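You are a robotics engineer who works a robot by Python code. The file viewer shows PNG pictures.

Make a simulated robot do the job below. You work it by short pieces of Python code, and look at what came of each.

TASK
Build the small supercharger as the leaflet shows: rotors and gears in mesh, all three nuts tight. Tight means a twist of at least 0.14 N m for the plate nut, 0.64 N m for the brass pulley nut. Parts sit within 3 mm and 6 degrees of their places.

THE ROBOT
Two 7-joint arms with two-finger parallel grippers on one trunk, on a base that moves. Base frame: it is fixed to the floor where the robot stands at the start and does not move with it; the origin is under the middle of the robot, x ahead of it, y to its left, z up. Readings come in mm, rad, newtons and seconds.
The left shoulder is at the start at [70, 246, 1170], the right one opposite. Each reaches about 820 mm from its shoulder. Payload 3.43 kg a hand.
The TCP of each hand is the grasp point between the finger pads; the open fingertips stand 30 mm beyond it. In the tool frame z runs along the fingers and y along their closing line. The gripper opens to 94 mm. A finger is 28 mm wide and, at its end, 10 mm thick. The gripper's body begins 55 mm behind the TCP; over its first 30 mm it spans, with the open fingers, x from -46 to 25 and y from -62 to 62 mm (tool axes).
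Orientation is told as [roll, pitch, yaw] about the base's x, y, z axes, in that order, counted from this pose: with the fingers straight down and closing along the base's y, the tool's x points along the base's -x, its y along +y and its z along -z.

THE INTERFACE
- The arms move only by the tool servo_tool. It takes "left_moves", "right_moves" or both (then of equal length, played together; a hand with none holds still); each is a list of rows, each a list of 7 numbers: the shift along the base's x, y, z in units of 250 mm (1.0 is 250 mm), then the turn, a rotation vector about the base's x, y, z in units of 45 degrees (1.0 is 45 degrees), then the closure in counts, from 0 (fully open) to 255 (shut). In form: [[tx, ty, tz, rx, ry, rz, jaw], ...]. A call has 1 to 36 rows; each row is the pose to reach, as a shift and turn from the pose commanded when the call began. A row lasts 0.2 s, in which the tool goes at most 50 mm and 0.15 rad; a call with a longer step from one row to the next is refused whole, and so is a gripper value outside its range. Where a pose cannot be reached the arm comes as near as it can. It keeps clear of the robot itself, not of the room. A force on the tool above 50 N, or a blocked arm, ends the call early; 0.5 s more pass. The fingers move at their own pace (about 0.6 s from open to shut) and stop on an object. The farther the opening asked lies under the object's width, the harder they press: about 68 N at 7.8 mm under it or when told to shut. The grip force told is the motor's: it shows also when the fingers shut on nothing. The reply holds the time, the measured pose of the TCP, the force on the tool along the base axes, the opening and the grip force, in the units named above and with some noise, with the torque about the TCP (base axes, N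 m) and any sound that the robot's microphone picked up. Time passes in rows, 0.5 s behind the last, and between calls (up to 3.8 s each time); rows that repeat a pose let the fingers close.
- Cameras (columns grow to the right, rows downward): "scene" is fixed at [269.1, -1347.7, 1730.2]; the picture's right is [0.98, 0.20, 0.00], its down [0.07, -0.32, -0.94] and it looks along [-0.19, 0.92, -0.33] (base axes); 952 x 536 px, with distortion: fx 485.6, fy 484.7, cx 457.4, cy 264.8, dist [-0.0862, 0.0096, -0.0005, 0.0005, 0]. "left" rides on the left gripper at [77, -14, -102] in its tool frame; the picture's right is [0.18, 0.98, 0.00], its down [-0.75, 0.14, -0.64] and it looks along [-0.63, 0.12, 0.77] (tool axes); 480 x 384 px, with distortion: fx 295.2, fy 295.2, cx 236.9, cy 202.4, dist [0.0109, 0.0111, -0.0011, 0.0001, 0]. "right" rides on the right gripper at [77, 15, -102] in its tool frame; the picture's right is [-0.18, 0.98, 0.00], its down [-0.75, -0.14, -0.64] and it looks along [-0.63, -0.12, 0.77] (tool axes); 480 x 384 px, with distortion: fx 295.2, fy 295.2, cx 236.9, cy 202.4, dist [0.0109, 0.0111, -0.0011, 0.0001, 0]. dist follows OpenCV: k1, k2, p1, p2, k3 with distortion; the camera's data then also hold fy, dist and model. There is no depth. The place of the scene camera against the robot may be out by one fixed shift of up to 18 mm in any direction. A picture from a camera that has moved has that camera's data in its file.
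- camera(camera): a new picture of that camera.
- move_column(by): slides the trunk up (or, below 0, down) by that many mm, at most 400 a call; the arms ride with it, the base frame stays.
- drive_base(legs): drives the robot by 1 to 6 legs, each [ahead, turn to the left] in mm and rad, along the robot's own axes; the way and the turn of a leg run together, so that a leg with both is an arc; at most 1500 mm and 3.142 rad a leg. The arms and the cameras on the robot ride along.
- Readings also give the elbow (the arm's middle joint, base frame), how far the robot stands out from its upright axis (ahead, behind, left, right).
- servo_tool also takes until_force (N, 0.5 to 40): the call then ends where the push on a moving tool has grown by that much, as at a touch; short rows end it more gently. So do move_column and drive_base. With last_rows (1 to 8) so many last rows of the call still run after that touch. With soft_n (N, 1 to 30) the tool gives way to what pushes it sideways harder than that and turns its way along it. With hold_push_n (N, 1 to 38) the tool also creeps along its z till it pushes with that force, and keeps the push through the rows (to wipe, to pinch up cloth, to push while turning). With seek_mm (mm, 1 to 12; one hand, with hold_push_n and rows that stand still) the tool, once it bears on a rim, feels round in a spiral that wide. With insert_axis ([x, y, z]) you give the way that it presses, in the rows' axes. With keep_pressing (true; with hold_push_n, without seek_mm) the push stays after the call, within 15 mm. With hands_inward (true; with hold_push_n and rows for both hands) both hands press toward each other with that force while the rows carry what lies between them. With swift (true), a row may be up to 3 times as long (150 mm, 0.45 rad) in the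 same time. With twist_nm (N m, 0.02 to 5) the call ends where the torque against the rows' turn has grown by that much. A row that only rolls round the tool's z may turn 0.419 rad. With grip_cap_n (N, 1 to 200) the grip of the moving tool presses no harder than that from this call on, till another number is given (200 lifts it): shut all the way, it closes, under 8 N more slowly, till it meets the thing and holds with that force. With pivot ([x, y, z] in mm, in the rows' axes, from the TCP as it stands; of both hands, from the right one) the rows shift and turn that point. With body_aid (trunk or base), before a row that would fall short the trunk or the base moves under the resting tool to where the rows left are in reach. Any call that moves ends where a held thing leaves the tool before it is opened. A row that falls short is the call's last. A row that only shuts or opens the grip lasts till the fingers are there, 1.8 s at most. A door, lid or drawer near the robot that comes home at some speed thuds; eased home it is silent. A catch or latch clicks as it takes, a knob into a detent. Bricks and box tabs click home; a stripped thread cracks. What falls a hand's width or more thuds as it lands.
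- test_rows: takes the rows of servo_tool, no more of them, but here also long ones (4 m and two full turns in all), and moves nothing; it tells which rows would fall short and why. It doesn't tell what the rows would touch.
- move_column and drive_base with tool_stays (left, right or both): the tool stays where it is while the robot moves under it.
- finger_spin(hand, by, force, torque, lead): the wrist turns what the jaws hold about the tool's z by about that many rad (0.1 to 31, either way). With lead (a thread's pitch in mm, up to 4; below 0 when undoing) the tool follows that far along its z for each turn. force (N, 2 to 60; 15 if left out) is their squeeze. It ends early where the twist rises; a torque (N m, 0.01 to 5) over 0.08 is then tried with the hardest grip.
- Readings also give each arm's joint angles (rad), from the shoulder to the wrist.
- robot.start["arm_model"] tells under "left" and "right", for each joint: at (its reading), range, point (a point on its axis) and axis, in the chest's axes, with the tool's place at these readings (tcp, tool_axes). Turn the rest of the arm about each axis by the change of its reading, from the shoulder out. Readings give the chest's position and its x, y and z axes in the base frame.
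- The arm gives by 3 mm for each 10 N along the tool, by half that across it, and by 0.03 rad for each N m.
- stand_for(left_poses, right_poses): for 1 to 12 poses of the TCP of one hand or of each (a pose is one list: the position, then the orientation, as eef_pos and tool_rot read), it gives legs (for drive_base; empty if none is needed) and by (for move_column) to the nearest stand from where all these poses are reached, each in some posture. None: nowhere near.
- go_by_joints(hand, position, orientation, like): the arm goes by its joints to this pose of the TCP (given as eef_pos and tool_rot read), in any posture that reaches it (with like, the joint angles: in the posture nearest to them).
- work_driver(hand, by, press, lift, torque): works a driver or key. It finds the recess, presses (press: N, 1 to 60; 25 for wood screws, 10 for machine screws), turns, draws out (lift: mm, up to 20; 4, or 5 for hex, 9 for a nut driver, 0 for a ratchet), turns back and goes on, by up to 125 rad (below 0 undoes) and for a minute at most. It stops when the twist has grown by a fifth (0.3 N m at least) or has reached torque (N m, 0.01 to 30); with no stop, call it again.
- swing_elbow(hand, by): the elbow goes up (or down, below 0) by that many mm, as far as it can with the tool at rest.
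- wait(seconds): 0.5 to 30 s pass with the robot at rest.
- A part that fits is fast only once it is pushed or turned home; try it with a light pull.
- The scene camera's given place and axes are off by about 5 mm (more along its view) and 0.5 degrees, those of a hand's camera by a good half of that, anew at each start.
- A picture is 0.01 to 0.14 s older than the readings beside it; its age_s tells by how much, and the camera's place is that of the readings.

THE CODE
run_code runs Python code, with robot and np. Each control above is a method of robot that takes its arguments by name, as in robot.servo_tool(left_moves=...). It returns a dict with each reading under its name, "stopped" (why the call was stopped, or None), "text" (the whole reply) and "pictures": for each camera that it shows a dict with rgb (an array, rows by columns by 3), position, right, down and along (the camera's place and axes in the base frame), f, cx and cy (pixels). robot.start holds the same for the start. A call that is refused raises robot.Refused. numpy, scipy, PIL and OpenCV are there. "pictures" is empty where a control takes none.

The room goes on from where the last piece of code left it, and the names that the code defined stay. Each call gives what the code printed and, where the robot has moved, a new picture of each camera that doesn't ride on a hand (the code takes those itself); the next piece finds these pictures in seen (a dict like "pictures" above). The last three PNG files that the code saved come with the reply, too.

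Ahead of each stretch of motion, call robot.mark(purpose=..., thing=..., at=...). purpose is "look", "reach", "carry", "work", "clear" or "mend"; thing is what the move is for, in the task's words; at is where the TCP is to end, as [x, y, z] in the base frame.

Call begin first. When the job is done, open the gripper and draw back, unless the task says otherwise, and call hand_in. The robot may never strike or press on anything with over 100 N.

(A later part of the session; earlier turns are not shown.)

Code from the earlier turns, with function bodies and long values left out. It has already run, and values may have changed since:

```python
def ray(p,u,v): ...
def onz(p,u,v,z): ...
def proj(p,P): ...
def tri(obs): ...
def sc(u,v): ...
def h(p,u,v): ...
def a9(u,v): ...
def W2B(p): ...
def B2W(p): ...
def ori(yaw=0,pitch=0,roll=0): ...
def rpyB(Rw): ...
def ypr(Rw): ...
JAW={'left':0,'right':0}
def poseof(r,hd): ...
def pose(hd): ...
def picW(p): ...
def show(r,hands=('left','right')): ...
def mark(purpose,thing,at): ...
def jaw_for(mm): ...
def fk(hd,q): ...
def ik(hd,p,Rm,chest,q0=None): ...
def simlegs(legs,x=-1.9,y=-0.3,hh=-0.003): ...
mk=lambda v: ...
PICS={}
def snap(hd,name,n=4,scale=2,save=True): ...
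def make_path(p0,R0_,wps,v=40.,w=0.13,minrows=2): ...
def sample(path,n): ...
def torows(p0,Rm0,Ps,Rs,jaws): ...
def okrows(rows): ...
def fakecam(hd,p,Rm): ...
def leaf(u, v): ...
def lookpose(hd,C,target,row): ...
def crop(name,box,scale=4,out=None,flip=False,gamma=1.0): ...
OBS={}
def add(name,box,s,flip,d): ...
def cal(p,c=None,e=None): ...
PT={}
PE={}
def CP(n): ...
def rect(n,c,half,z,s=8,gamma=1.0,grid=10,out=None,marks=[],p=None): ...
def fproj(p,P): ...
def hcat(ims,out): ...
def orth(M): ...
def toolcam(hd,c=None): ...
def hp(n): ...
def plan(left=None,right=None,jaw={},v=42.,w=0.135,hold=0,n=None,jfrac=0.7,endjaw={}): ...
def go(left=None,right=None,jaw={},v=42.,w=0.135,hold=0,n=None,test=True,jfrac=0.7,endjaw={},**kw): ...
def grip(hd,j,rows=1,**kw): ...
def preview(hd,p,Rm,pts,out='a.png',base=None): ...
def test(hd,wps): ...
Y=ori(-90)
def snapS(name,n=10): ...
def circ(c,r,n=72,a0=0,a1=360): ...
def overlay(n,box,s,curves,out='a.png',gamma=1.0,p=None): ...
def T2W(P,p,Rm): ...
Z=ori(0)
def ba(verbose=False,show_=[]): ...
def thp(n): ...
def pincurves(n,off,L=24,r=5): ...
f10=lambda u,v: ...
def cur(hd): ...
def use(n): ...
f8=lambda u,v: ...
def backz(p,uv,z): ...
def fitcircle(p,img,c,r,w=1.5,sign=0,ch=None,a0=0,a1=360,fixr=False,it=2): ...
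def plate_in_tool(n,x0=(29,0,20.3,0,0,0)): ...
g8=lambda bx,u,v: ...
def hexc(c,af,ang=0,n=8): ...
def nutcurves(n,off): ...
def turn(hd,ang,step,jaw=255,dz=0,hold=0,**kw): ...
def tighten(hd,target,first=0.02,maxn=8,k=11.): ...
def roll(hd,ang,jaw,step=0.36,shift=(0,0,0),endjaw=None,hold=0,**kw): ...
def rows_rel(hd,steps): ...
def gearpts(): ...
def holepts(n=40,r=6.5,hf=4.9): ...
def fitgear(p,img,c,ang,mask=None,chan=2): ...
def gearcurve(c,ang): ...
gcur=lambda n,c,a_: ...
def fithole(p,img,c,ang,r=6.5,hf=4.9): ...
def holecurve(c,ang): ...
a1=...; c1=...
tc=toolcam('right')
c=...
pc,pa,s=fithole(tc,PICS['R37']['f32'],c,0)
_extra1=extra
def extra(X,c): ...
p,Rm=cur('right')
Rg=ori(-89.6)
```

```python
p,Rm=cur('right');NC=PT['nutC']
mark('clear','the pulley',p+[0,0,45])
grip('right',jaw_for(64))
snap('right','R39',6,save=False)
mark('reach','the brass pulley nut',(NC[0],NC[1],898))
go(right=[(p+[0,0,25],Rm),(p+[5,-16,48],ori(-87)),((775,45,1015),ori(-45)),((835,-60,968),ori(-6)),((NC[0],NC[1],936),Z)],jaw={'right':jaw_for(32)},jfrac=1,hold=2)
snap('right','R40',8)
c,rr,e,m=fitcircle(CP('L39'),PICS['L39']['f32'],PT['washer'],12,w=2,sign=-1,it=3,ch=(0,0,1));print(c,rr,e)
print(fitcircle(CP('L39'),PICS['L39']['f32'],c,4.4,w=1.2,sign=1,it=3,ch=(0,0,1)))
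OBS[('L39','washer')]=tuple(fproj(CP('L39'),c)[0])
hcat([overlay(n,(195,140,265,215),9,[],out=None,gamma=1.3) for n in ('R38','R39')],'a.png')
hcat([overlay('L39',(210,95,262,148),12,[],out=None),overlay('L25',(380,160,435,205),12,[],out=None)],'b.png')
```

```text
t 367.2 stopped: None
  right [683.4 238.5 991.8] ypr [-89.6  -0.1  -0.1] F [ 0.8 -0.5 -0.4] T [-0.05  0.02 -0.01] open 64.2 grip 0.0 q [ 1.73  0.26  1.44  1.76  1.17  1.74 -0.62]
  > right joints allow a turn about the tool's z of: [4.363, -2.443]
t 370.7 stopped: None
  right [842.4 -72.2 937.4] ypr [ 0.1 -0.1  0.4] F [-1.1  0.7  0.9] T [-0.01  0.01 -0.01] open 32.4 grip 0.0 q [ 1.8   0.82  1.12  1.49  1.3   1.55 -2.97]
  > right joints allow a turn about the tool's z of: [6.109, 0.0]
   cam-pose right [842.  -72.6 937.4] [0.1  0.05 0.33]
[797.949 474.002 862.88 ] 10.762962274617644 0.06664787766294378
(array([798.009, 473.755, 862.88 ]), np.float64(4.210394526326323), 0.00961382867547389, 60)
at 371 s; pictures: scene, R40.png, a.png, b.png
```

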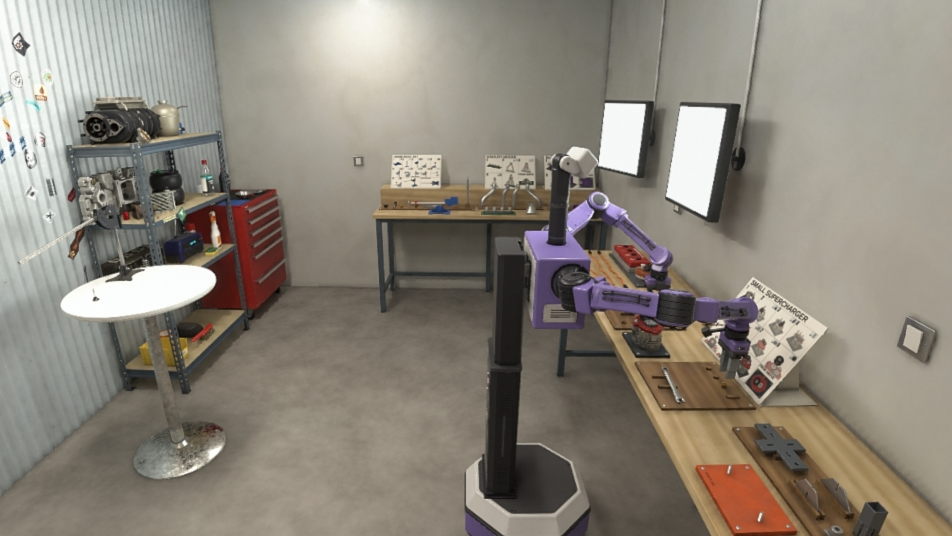

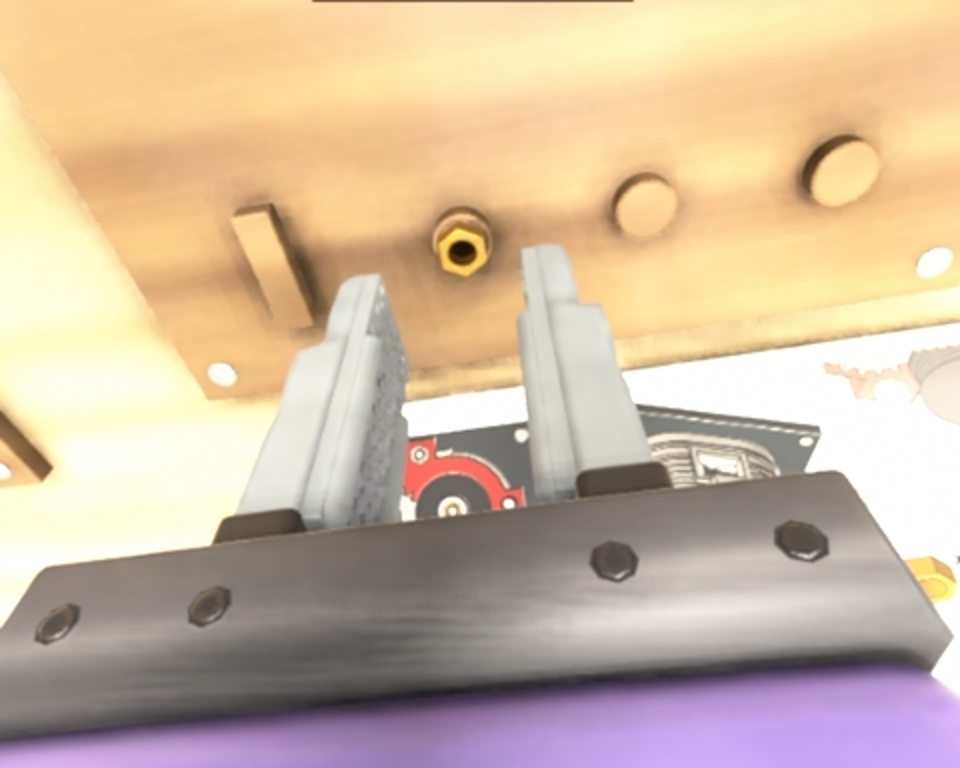

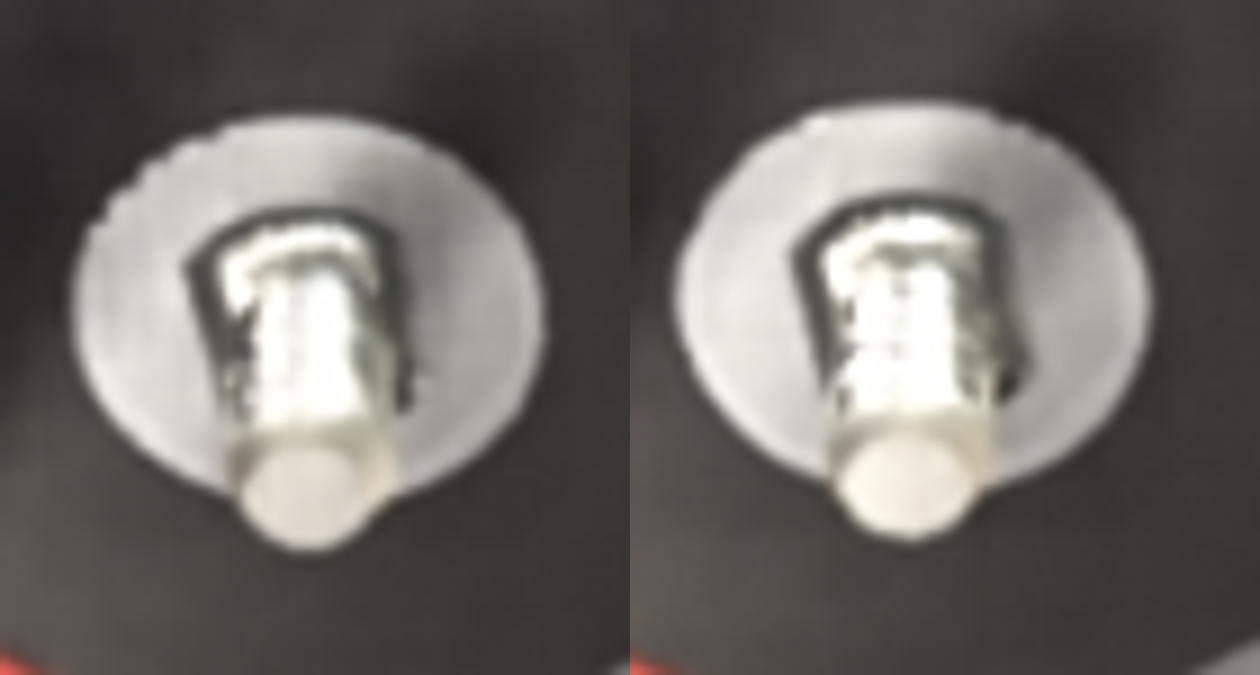

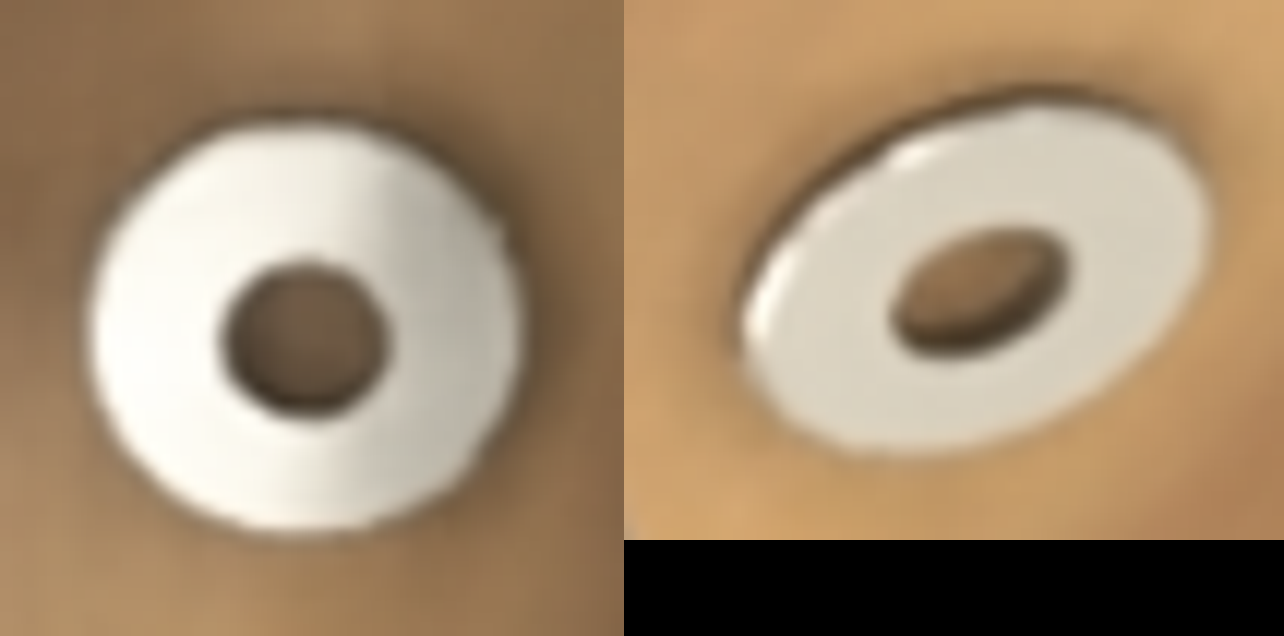

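```python
for n in ('L12','L13','L14','L24','L25','L26','L39'):
    c,rr,e,m=fitcircle(CP(n),PICS[n]['f32'],PT['washer'],10.8,w=2.5,sign=-1,it=3,ch=(0,0,1));print(n,c.round(2),round(rr,2),round(e,2),m)
    if n not in ('L25','L26'): OBS[(n,'washer')]=tuple(fproj(CP(n),c)[0])
for k,P in (('sockN',(653,392,866.5)),('sockF',(723,392,866.5))):
    for n in ('L20','L24','L39'):
        if (n,k)==('L20','sockF'): continue
        c,rr,e,m=fitcircle(CP(n),PICS[n]['f32'],P,5.5,w=2.2,sign=1,it=3);print(n,k,c.round(2),round(rr,2),round(e,2),m)
        OBS[(n,k)]=tuple(fproj(CP(n),c)[0])
ba(False,['washer','sockN','sockF']);use('L39');print(cur('left')[0],PE['L39'])
print(onz(CP('L39'),*OBS[('L39','washer')],PT['washer'][2]))
```

```text
L12 [797.04 471.73 862.88] 10.66 0.16 55
L13 [797.47 471.78 862.88] 10.84 0.18 60
L14 [797.67 472.11 862.88] 11.1 0.33 60
L24 [797.09 471.89 862.88] 10.9 0.14 60
L25 [797.64 471.31 862.88] 10.97 0.16 60
L26 [797.55 472.13 862.88] 10.89 0.15 60
L39 [797.95 473.99 862.88] 10.76 0.01 60
L20 sockN [653.03 392.47 866.5 ] 5.65 0.01 60
L24 sockN [653.22 392.21 866.5 ] 5.54 0.01 60
L39 sockN [653.52 394.19 866.5 ] 5.57 0.02 60
L24 sockF [723.33 392.18 866.5 ] 5.51 0.01 60
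L39 sockF [723.53 394.23 866.5 ] 5.56 0.03 60
misfit L5 {'flR': [1.1, -0.1]}
misfit L27 {'ring': [0.1, 0.9]}
misfit L29 {'pinR': [1.0, 0.6]}
misfit R9 {'shaft2': [-1.1, 0.2]}
washer [797.35 472.02 862.87] [0.3 0.3 0.5]
sockN [653.34 393.03 867.52] [0.3 0.5 0.8]
sockF [723.17 393.16 867.6 ] [0.3 0.7 0.8]
[796.796 471.264 927.507] [-0.771  1.281  0.541  0.001  0.     0.   ]
[797.44  472.185 862.867]
at 371 s; pictures: none, as the robot has not moved
```

```python
mark('reach','the washer',(797.4,472.2,890.3))
go(left=[((797.44,472.2,899),Y)],jaw={'left':jaw_for(30)},v=14)
p,Rm=cur('left')
r=go(left=[((797.44,472.2,886),Y)],v=2,until_force=3)
snap('left','L40',6)
```

```text
t 371.9 stopped: None
  left [798.6 472.7 899. ] ypr [-90.1  -0.1  -0.2] F [ 1.4 -1.3 -0.5] T [-0.02  0.   -0.01] open 30.1 grip 0.1 q [ 2.13  0.6   0.51  1.64 -0.75 -1.06 -0.72]
  > left joints allow a turn about the tool's z of: [2.443, -4.887]
   cam-pose left [798.1 472.6 898.2] [-90.09  -0.03  -0.22]
t 374.1 stopped: stopped in row 8 (left hand): the force on the tool changed by as much as was asked; the commanded pose now lies on the row's line, as far along as the tool got
  left [798.2 470.5 889.8] ypr [-90.2   0.1   0.2] F [-0.2 -0.1 -0.7] T [-0.02  0.02 -0.03] open 30.1 grip 0.1 q [ 2.12  0.6   0.5   1.64 -0.77 -1.03 -0.72]
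  > left joints allow a turn about the tool's z of: [2.443, -4.887]
  > stopped in row 8 (left hand): the force on the tool changed by as much as was asked; the commanded pose now lies on the row's line, as far along as the tool got
   cam-pose left [797.5 470.5 889.7] [-90.15   0.02   0.19]
at 374 s; pictures: scene, L40.png
```

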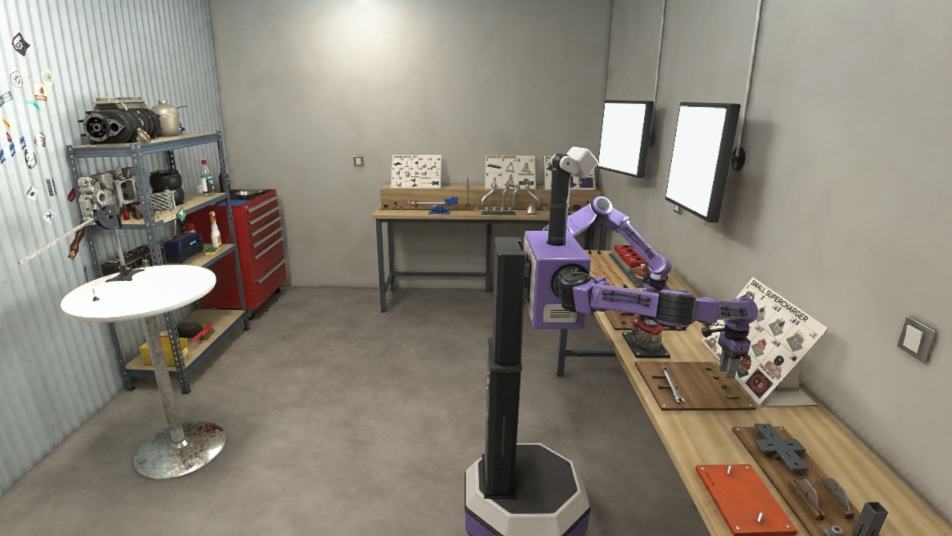

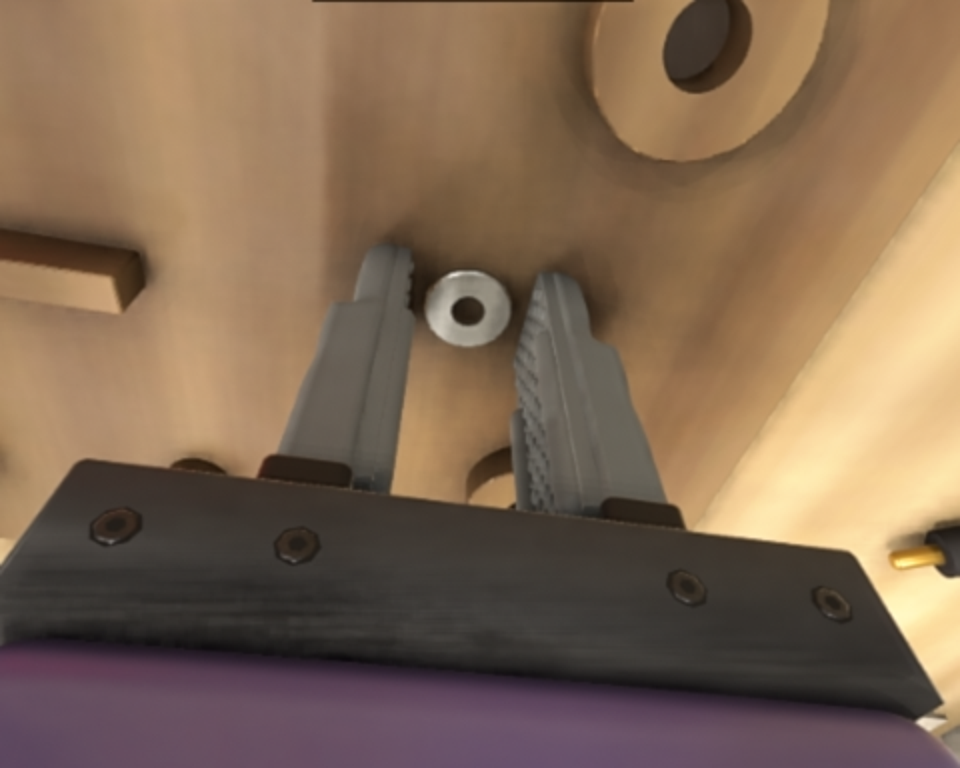

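```python
r=grip('left',255,grip_cap_n=25)
snap('left','L41',6,save=False)
p,Rm=cur('left')
mark('carry','the washer',(683,239.7,1011))
if 18<r['left_opening']<23:
    go(left=[(p+[0,0,16],Rm)],v=6)
    snap('left','L42',8)
    hcat([overlay(n,(200,120,270,190),9,[],out=None) for n in ('L40','L41','L42')],'a.png')
```

```text
t 375.5 stopped: None
  left [798.5 470.3 889.8] ypr [-90.1  -0.1   0.2] F [-0.2  0.   0. ] T [-0.02  0.   -0.03] open 19.6 grip 19.9 q [ 2.12  0.59  0.5   1.63 -0.77 -1.03 -0.72]
  > left joints allow a turn about the tool's z of: [2.443, -4.887]
t 377.1 stopped: None
  left [797.6 470.8 905.5] ypr [-90.1  -0.1   0.2] F [-0.   0.3  0.4] T [0.02 0.03 0.  ] open 19.6 grip 20.3 q [ 2.16  0.6   0.5   1.65 -0.74 -1.06 -0.72]
  > left joints allow a turn about the tool's z of: [2.618, -4.887]
   cam-pose left [797.5 470.8 905.5] [-90.05   0.01   0.17]
at 377 s; pictures: scene, L42.png, a.png
```

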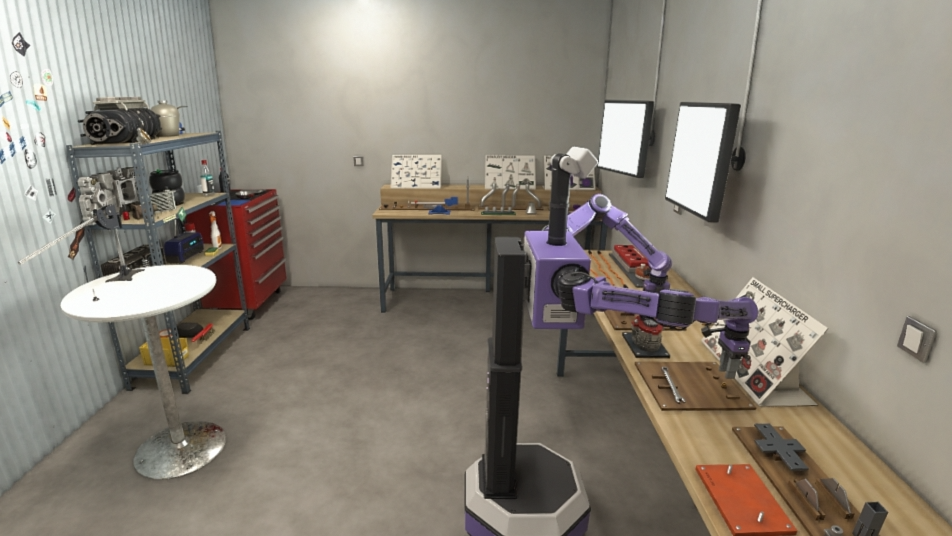

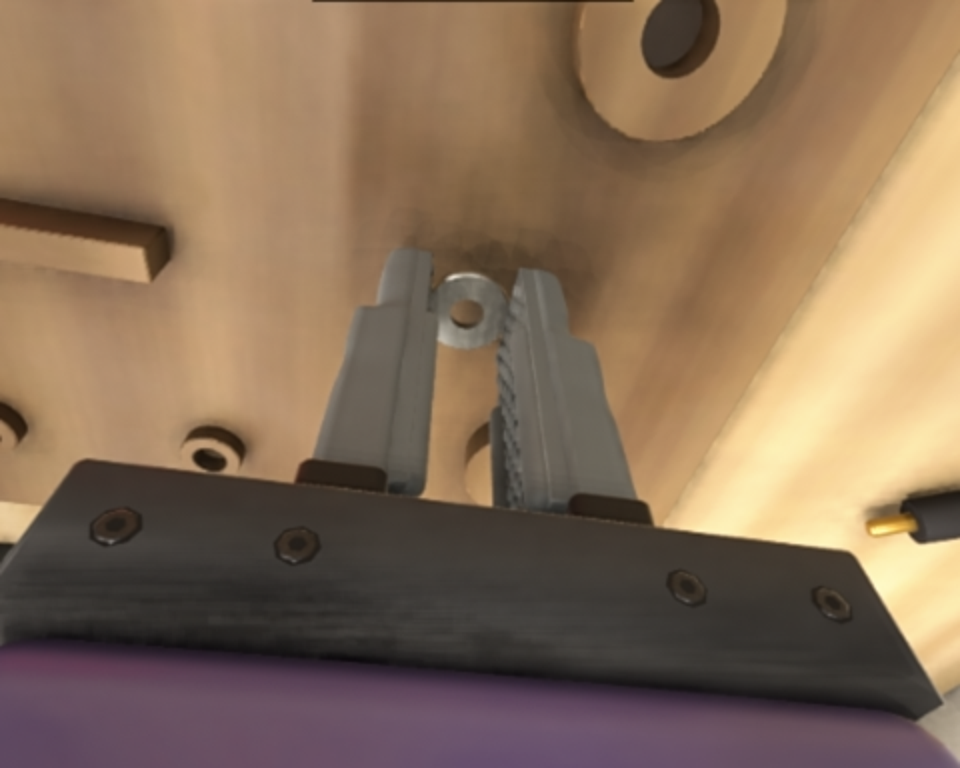

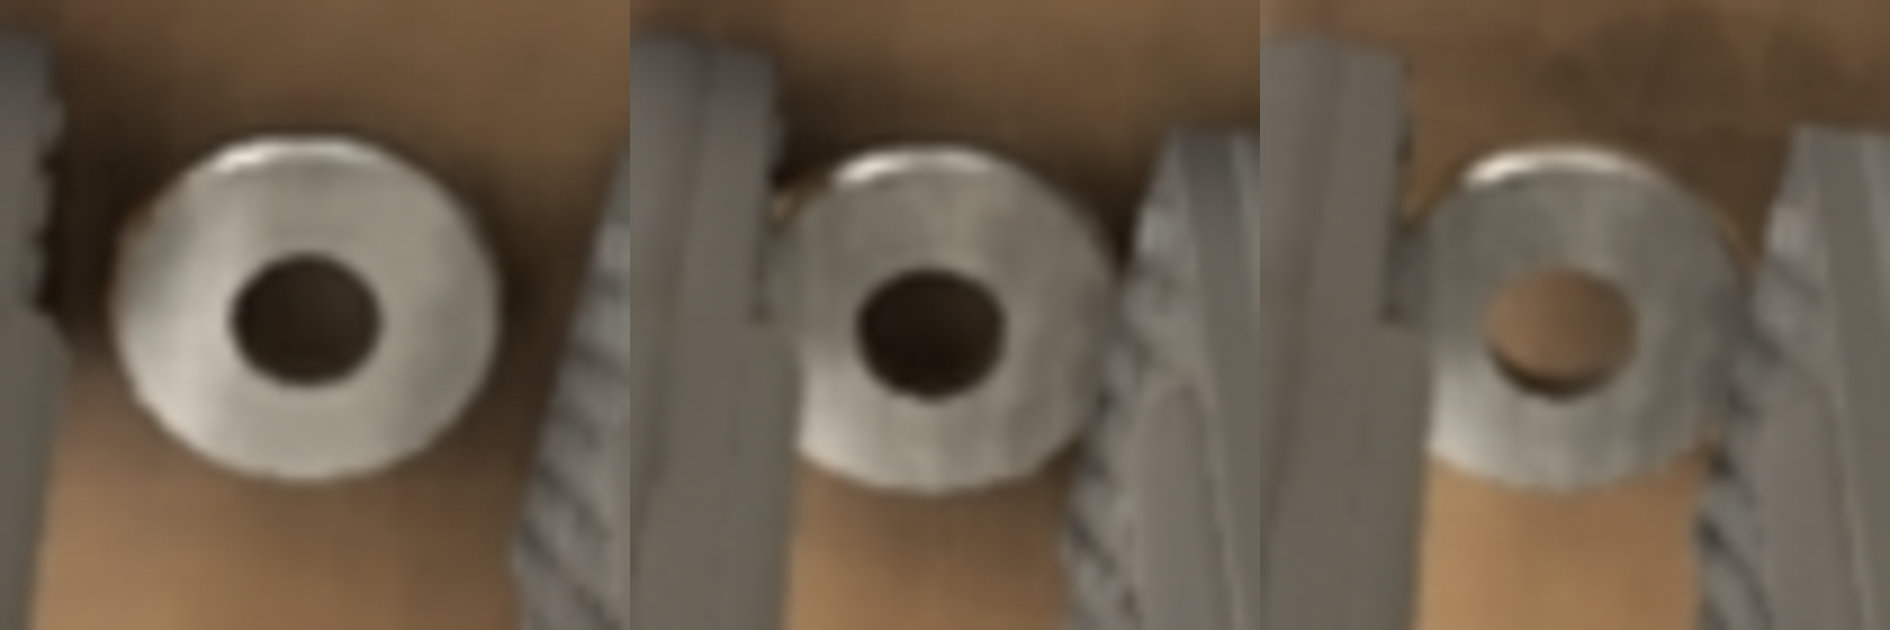

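```python
tcl=toolcam('left')
wc,rr,e,m=fitcircle(tcl,PICS['L41']['f32'],(0,0,27.1),4.2,w=1.5,sign=1,it=4);print(wc,rr,e)
S1=np.array([683.0,239.7,995]);tg=S1-Y@[wc[0],wc[1],0]
go(left=[((792,462,950),Y),((735,345,1035),Y),((690,254,1044),Y),((tg[0],tg[1],1031),Y)],v=34,hold=3)
snap('left','L43',8)
```

```text
[-0.041  0.021 27.1  ] 4.249291531569351 0.018243195174333593
t 380.2 stopped: None
  left [ 682.9  240.1 1030. ] ypr [-90.1  -0.   -0.1] F [ 0.1 -0.3 -0.1] T [-0.02  0.    0.04] open 19.8 grip 20.3 q [ 2.5   0.2   0.8   1.94 -0.4  -1.13 -0.21]
  > left joints allow a turn about the tool's z of: [4.014, -2.443]
   cam-pose left [ 683.   239.9 1030.2] [-90.11  -0.04  -0.04]
at 380 s; pictures: scene, L43.png
```

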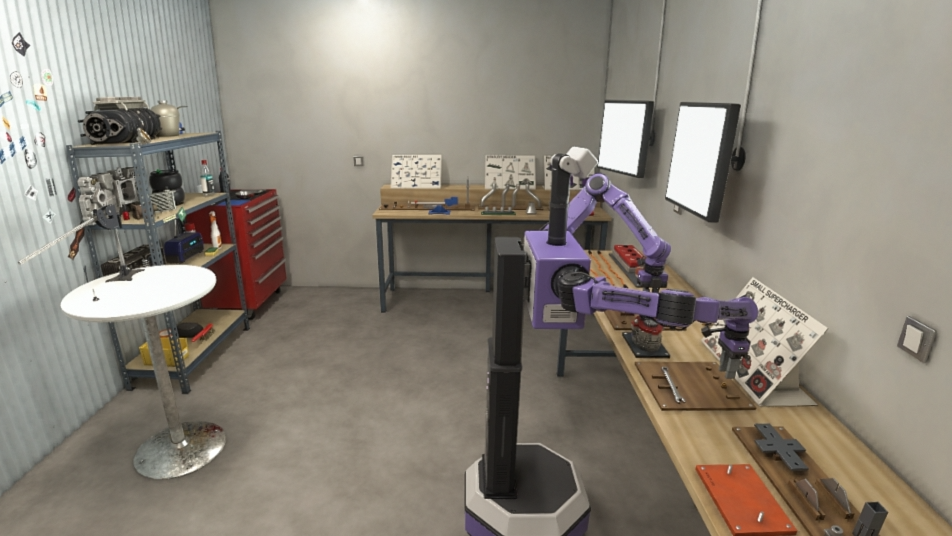

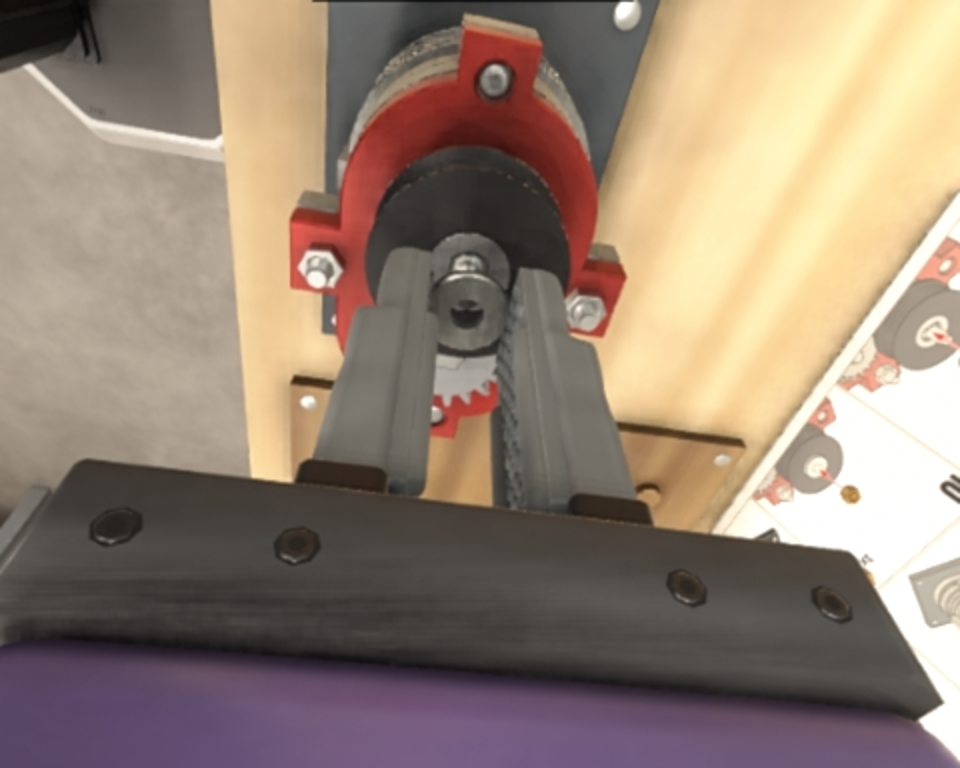

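```python
add('L43',(0,0),2,False,dict(pinL=(495,81),studN=(317,277),studF=(587,321),rbNL=(308,402),rbFL=(723,460)))
ba(False,['shaft']);use('L43');p,Rm=cur('left');print(p,ypr(Rm))
print(fitcircle(tcl,PICS['L43']['f32'],(0,0,27.1),4.2,w=1.2,sign=1,it=3,a0=100,a1=260,fixr=True))
for z in (980,981,982): print(z,fitcircle(CP('L43'),PICS['L43']['f32'],(683,239.7,z),12,w=1.5,sign=-1,it=3,a0=20,a1=160,fixr=True))
S1=PT['shaft']
overlay('L43',(200,105,270,185),12,[circ(S1,3.2,30),circ(S1-[0,0,1],4,30),T2W(circ(wc,4.25,30),p,Rm),circ((683,239.7,981),12)],gamma=.7)
```

```text
misfit L5 {'flR': [1.1, -0.1]}
misfit L27 {'ring': [0.1, 0.9]}
misfit L29 {'pinR': [1.0, 0.6]}
misfit R9 {'shaft2': [-1.1, 0.2]}
shaft [683.01 239.91 995.02] [0.1 0.2 0.4]
[ 682.863  240.016 1031.068] [-90.09   -0.089   0.005]
(array([-0.204,  0.034, 27.1  ]), 4.2, 0.07704680133124064, 60)
980 (array([683.09 , 239.048, 980.   ]), 12, 0.09638891451543952, 60)
981 (array([683.025, 239.468, 981.   ]), 12, 0.08279434291891885, 60)
982 (array([682.909, 239.889, 982.   ]), 12, 0.09652591053989212, 60)
at 380 s; pictures: a.png
```

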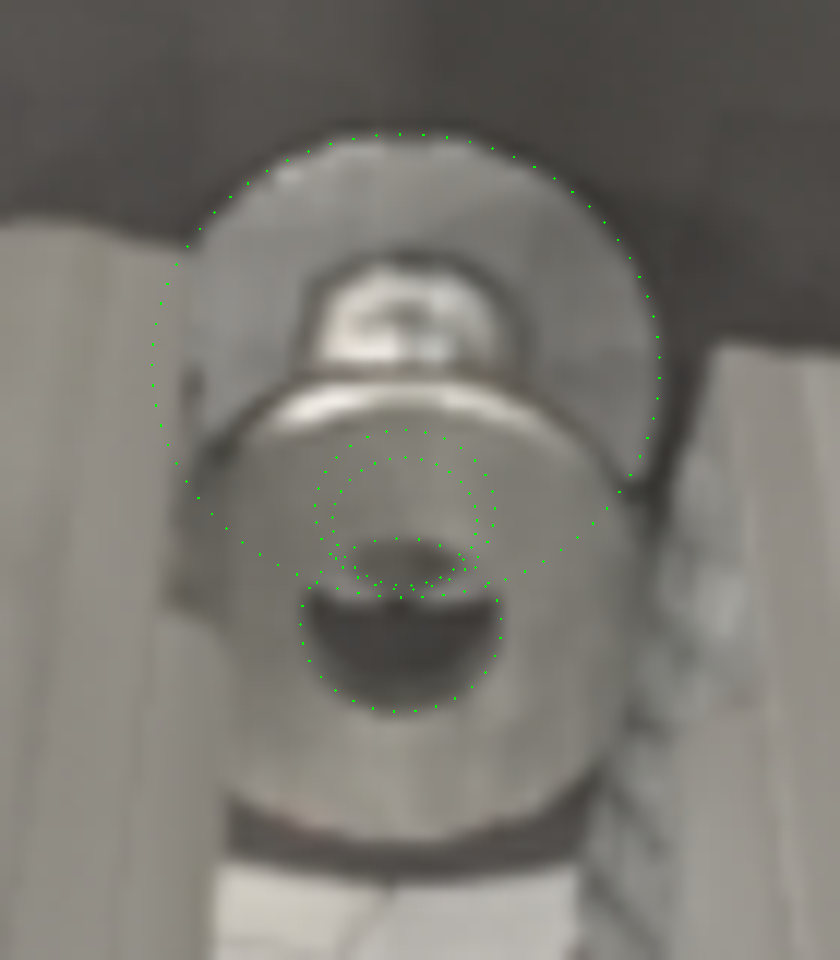

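```python
print(cur('left')); print(cur('right')); print(JAW)
```

```text
(array([ 682.863,  240.016, 1031.068]), array([[ 0.002,  1.   ,  0.   ],
       [ 1.   , -0.002,  0.002],
       [ 0.002,  0.   , -1.   ]]))
(array([841.975, -72.427, 937.345]), array([[-1.   , -0.   ,  0.002],
       [-0.   ,  1.   ,  0.006],
       [-0.002,  0.006, -1.   ]]))
{'left': 255, 'right': 168.1914893617021}
at 380 s; pictures: none, as the robot has not moved
```

```python
mark('carry','washer',(683.0,239.85,1011))
r=go(left=[((683.0,239.85,1027),Y),((683.0,239.85,1006),Y)],v=2.5,until_force=3)
snap('left','L44')
```

```text
t 382.9 stopped: stopped in row 11 (left hand): the force on the tool changed by as much as was asked; the commanded pose now lies on the row's line, as far along as the tool got
  left [ 683.8  240.5 1011.5] ypr [-90.1  -0.   -0.1] F [-0.   0.4  0.3] T [-0.   -0.01  0.04] open 19.8 grip 20.2 q [ 2.47  0.18  0.78  1.94 -0.44 -1.08 -0.21]
  > left joints allow a turn about the tool's z of: [4.014, -2.269]
  > stopped in row 11 (left hand): the force on the tool changed by as much as was asked; the commanded pose now lies on the row's line, as far along as the tool got
   cam-pose left [ 684.3  240.3 1011.3] [-90.05   0.02  -0.14]
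at 383 s; pictures: scene, L44.png
```

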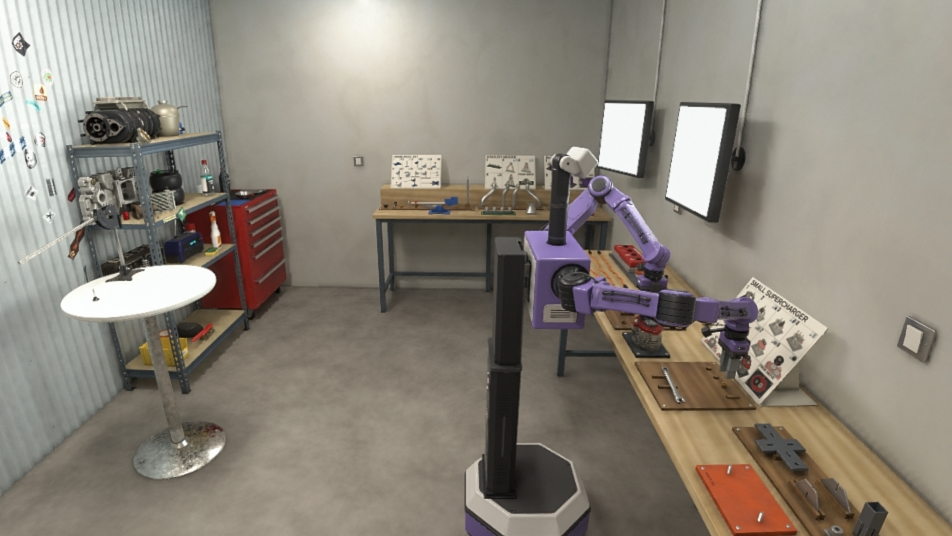

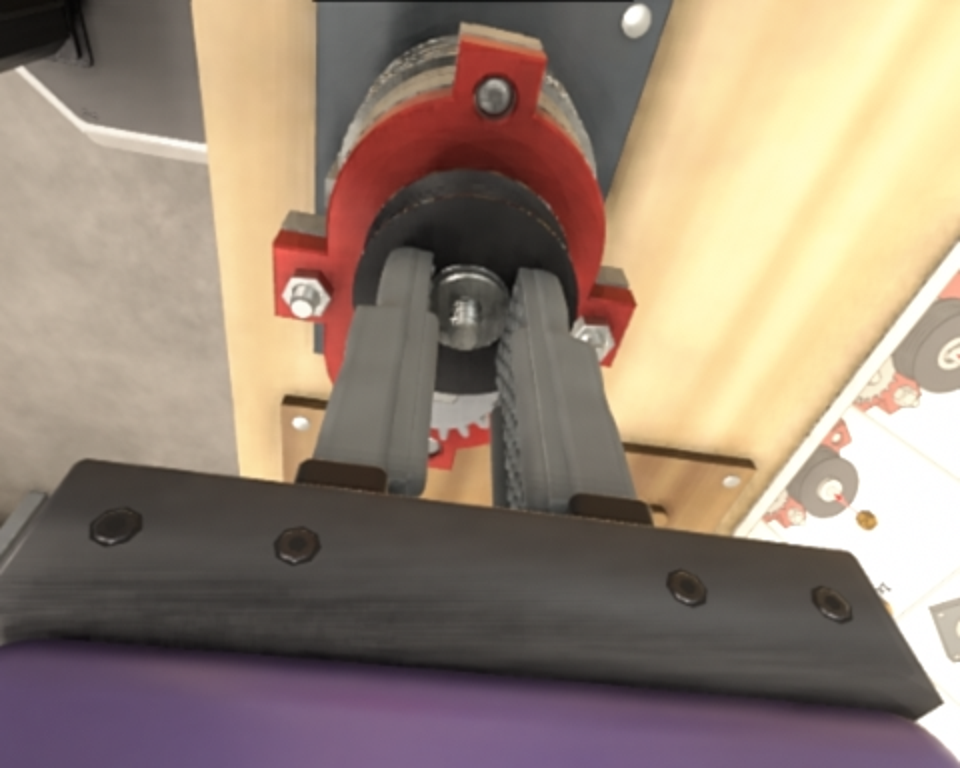

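```python
print(list(PICS.keys()))
print({k:np.round(v,1).tolist() for k,v in PT.items()})
for pit in (70,75,80):
    R=ori(-90,pit); tcp=np.array([683,239.8,968])-22*R[:,2]
    print(pit,tcp.round(1),'cam',T2W([77,-14,-102],tcp,R).round(),'body',T2W([-46,0,-55],tcp,R).round(),T2W([-46,0,-140],tcp,R).round())
    print(test('left',[((683,240,1045),Y),((683,320,1020),ori(-90,pit)),(tcp,R)]))
```

```text
['L1', 'R1', 'L0', 'R0', 'S0', 'R2', 'R3', 'R4', 'L2', 'tmp', '_c', 'L3', 'L4', 'S1', 'L5', 'L6', 'L7', 'L8', 'L9', 'L10', 'L11', 'L12', 'L13', 'R5', 'L14', 'L15', 'L16', 'L17', 'L18', 'L19', 'L20', 'L21', 'L22', 'L23', 'L24', 'L25', 'L26', 'L27', 'L28', 'L29', 'L30', 'R6', 'R7', 'R8', 'L31', 'R9', 'L32', 'R10', 'R11', 'L33', 'R12', 'L34', 'R13', 'R14', 'R15', 'R16', 'R17', 'L35', 'R18', 'R19', 'R20', 'R21', 'S2', 'R22', 'R23', 'R24', 'R25', 'R26', 'R27', 'R28', 'R29', 'L36', 'R30', 'R31', 'L37', 'R32', 'R33', 'R34', 'R35', 'L38', 'R36', 'R37', 'L39', 'R38', 'R39', 'R40', 'L40', 'L41', 'L42', 'L43', 'L44']
{'washer': [797.4, 472.0, 862.8], 'pl_sF': [731.0, 508.5, 885.7], 'pl_hR': [685.7, 485.2, 885.5], 'pl_dR': [686.9, 443.0, 885.7], 'pinF': [723.3, 392.6, 882.7], 'pinN': [653.2, 392.5, 882.7], 'lbFR': [881.1, 359.8, 860.7], 'lbNR': [615.1, 359.4, 860.6], 'bsFL': [734.1, 296.8, 862.8], 'bsNL': [632.1, 296.7, 862.8], 'dowL': [683.0, 282.0, 934.7], 'studF': [728.6, 218.3, 959.9], 'rot1': [828.8, 406.6, 991.0], 'bsNR': [631.8, 139.0, 862.8], 'rbFL': [880.6, 75.8, 860.9], 'rbNL': [614.6, 76.2, 860.8], 'nutA': [843.0, 38.2, 873.7], 'nutB': [842.8, -16.9, 873.8], 'gearA': [760.8, 43.1, 871.8], 'gearB': [756.3, -38.3, 871.9], 'pulley': [774.3, -113.4, 881.4], 'ring': [673.6, -0.4, 885.4], 'rbNR': [614.5, -168.6, 860.8], 'bsFR': [734.2, 138.9, 862.8], 'flL': [696.9, 233.5, 914.0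], 'studN': [636.9, 217.8, 959.7], 'flR': [682.6, 196.1, 874.4], 'rot2': [828.6, 538.2, 958.9], 'pl_hL': [684.4, 529.1, 885.5], 'lbFL': [881.0, 605.9, 860.8], 'dowR': [682.6, 154.0, 934.6], 'nutC': [842.6, -71.9, 873.8], 'shaft': [683.0, 239.9, 995.0], 'shaft2': [683.1, 195.9, 962.6], 'pl_sN': [638.9, 505.8, 885.6], 'pinL': [683.2, 281.7, 945.3], 'pinR': [683.1, 153.8, 944.8], 'gear1': [683.0, 239.5, 959.5], 'sockN': [653.3, 393.0, 867.5], 'sockF': [723.2, 393.1, 867.6]}
70 [683.  260.5 975.5] cam [669. 383. 938.] body [ 683.  296. 1038.] [ 683.  376. 1067.]
every row is in reach
75 [683.  261.1 973.7] cam [669. 380. 926.] body [ 683.  302. 1032.] [ 683.  384. 1054.]
every row is in reach
80 [683.  261.5 971.8] cam [669. 375. 914.] body [ 683.  308. 1027.] [ 683.  391. 1041.]
every row is in reach
at 383 s; pictures: scene
```

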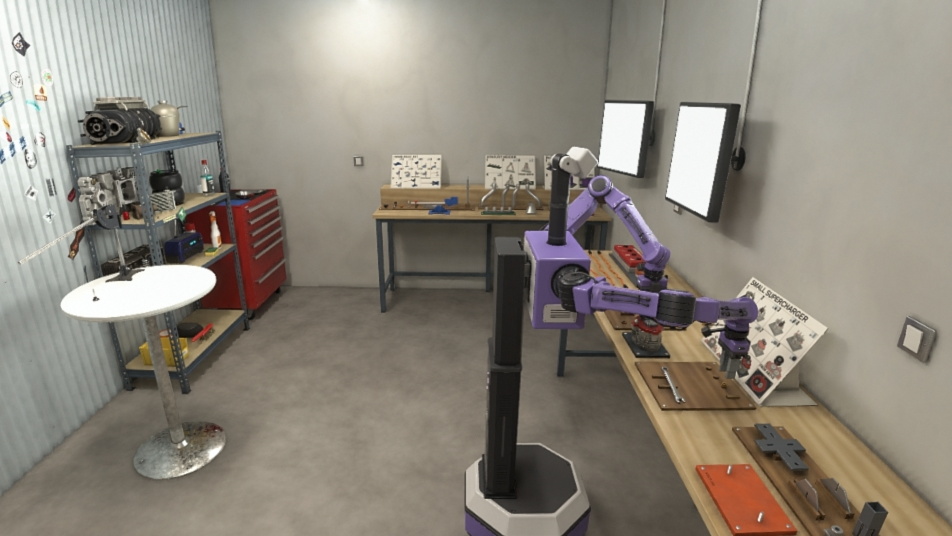

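```python
snapS('S3') if True else None
crop('S3',(620,250,800,410),6,out='a.png')
snap('right','R41',save=False)
crop('R41',(0,0,480,384),2,out='b.png',gamma=2)
```

```text
at 383 s; pictures: a.png, b.png
```

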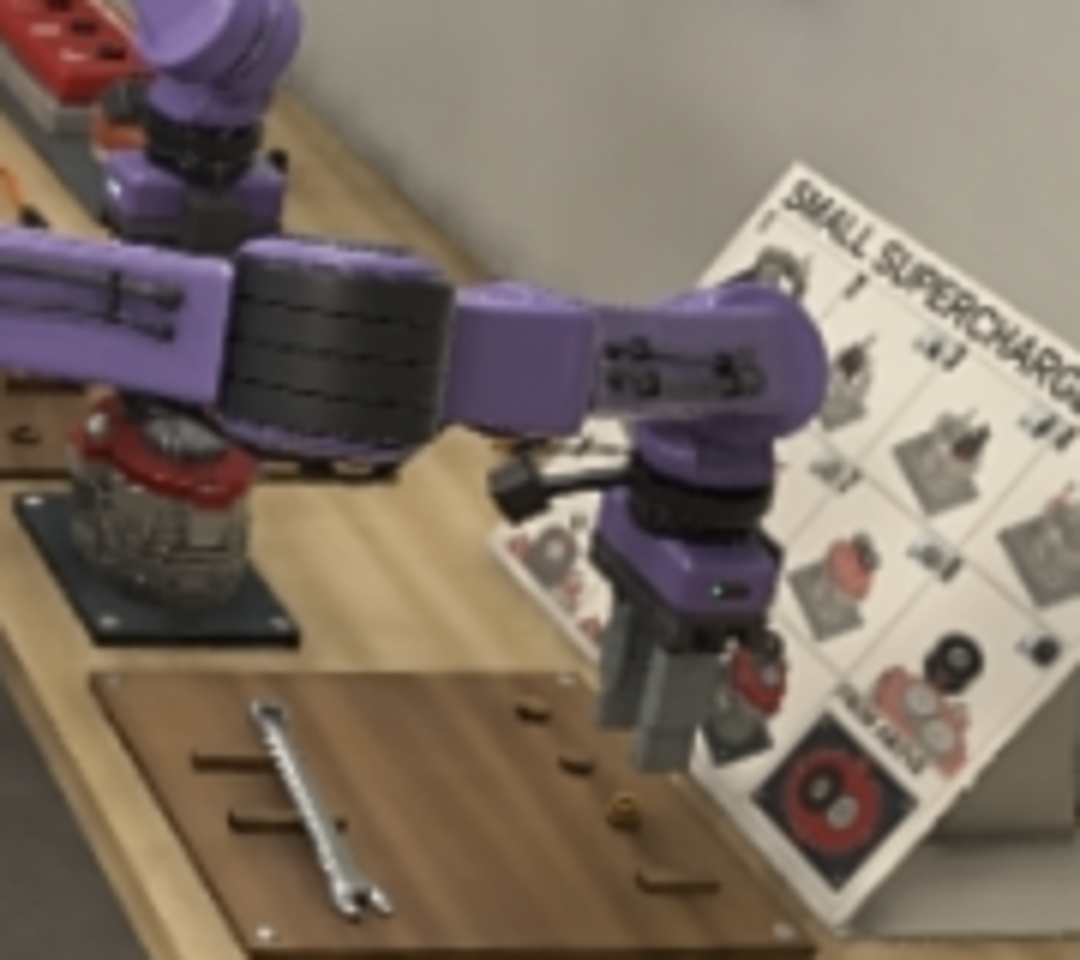

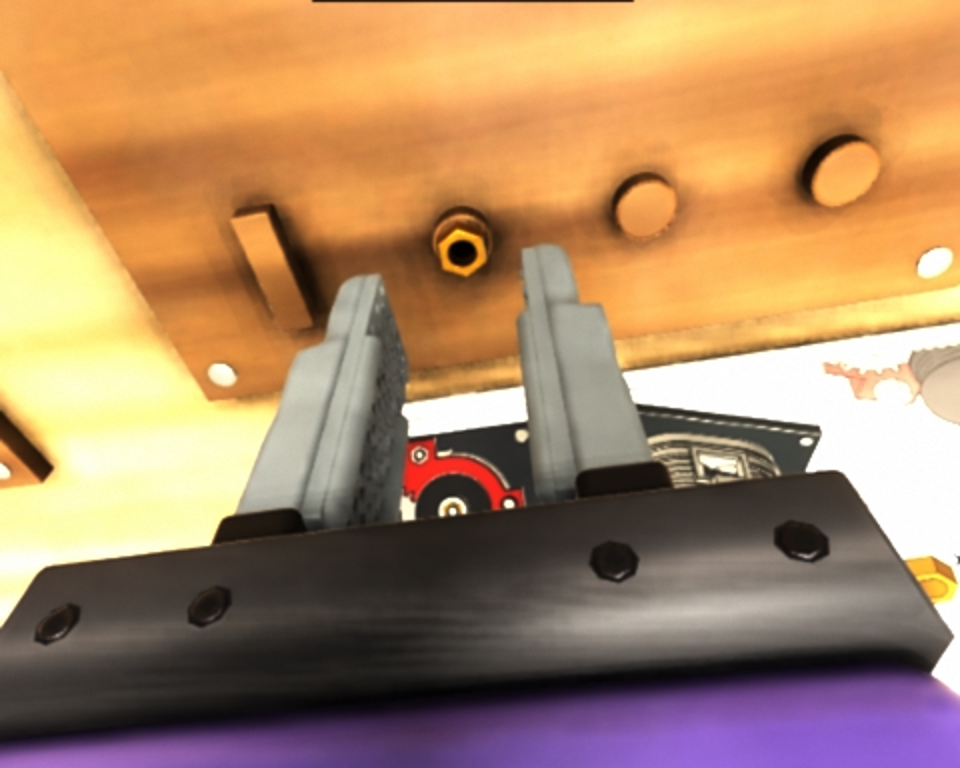

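```python
add('R41',(0,0),2,False,dict(nutC=(462,252),rbFL=(934,262)));ba(False,['nutC']);use('R41')
print(cur('right')[0].round(1),ypr(cur('right')[1]))
RP=ori(-90,75); HP=np.array([683,261.5,975.])
nc=PT['nutC']
mark('clear','washer',(683,240,1030))
pl,Rl=cur('left');pr,Rr=cur('right')
# left: open and start to rise; right: down to the nut
o=plan(left=[((pl[0],pl[1],1032),Y),((683,275,1029),ori(-90,30)),((683,312,1000),ori(-90,65)),((683,296,985),RP),(HP,RP)],jaw={'left':jaw_for(78)},v=25,w=0.135)
L=o['left_moves']; n=len(L)
for k,row in enumerate(L): row[6]=float(jaw_for(32)+(jaw_for(78)-jaw_for(32))*min(1,k/6))
L=[[0,0,0,0,0,0,jaw_for(32)]]*2+L
Rr_=plan(right=[((nc[0]+0.2,nc[1],912),Z),((nc[0]+0.2,nc[1],898.2),Z)],jaw={'right':jaw_for(24)},n=8)['right_moves']
Rr_=Rr_+[list(Rr_[-1]) for i in range(len(L)-len(Rr_))]
for k in range(10,len(Rr_)): Rr_[k][6]=255.
print(len(L),len(Rr_),robot.test_rows(left_moves=L,right_moves=Rr_)['text'])
```

```text
misfit L5 {'flR': [1.1, -0.1]}
misfit L27 {'ring': [0.1, 0.9]}
misfit L29 {'pinR': [1.0, 0.6]}
misfit R9 {'shaft2': [-1.1, 0.2]}
nutC [842.67 -72.1  873.71] [0.3 0.3 0.5]
[841.8 -72.6 936.8] [0.01  0.173 0.233]
16 16 every row is in reach
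at 383 s; pictures: scene
```

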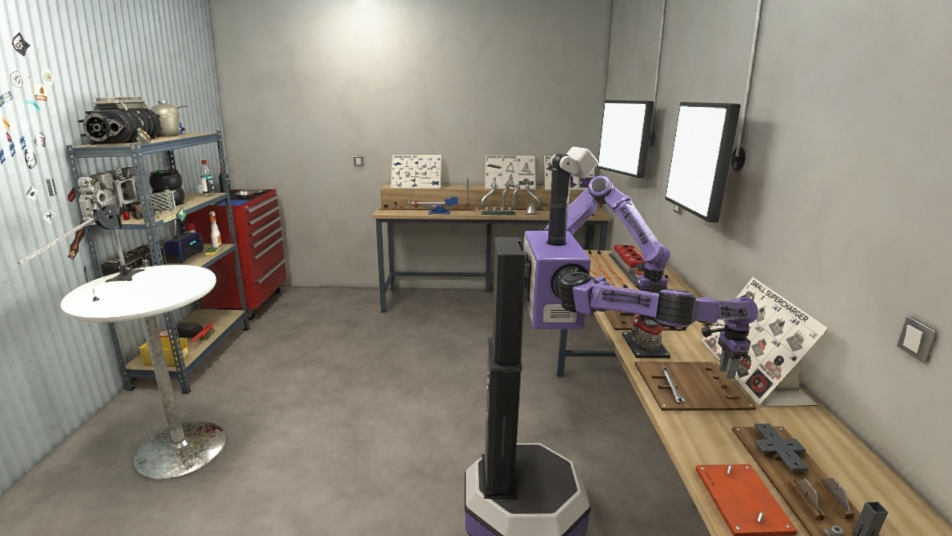

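```python
add('L44',(0,0),2,False,dict(bsFL=(636,20),rbNL=(300,424),rbFL=(731,482),studN=(303,305),pinL=(493,98)));ba(False,[]);use('L44');use('R41')
pl,Rl=cur('left');print(pl.round(1),ypr(Rl))
assert np.linalg.norm(pl-[683,240,1011])<2.5
o=plan(left=[((pl[0],pl[1],1032),Y),((683,275,1029),ori(-90,30)),((683,312,1000),ori(-90,65)),((683,296,985),RP),(HP,RP)],jaw={'left':jaw_for(78)},v=25,w=0.135)
L=o['left_moves']
for k,row in enumerate(L): row[6]=float(jaw_for(32)+(jaw_for(78)-jaw_for(32))*min(1,k/6))
L=[[0,0,0,0,0,0,jaw_for(32)]]*2+L
Rr_=plan(right=[((nc[0]+0.2,nc[1],912),Z),((nc[0]+0.2,nc[1],898.2),Z)],jaw={'right':jaw_for(24)},n=8)['right_moves']
Rr_=Rr_+[list(Rr_[-1]) for i in range(len(L)-len(Rr_))]
for k in range(11,len(Rr_)): Rr_[k][6]=255.
mark('reach','pulley (to steady it) and brass pulley nut',HP)
r=robot.servo_tool(left_moves=L,right_moves=Rr_,grip_cap_n=200);JAW['left']=jaw_for(78);JAW['right']=255;show(r,['left','right'])
snap('left','L45');snap('right','R42',save=False);crop('R42',(0,0,480,384),2,out='b.png',gamma=2)
```

```text
misfit L5 {'flR': [1.1, -0.1]}
misfit L27 {'ring': [0.1, 0.9]}
misfit L29 {'pinR': [1.0, 0.7]}
misfit R9 {'shaft2': [-1.1, 0.2]}
misfit L44 {'studN': [-1.2, 1.3]}
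[ 684.   240.2 1011.9] [-90.017   0.011  -0.185]
t 386.5 stopped: None
  left [682.7 262.4 975.8] ypr [-89.8  75.2  -0. ] F [ 0.6 -1.   0.7] T [0.02 0.01 0.04] open 77.7 grip 0.2 q [ 1.56  1.08  1.13  2.05  0.09 -0.64 -1.74]
  right [842.6 -71.9 898.2] ypr [ 0.  -0.1  0.3] F [-0.8 -0.4  1. ] T [-0.01  0.01 -0.02] open 11.8 grip 68.1 q [ 1.72  0.8   1.11  1.46  1.3   1.46 -2.94]
  > left joints allow a turn about the tool's z of: [2.094, -5.411]
  > right joints allow a turn about the tool's z of: [6.109, 0.0]
at 386 s; pictures: scene, L45.png, b.png
```

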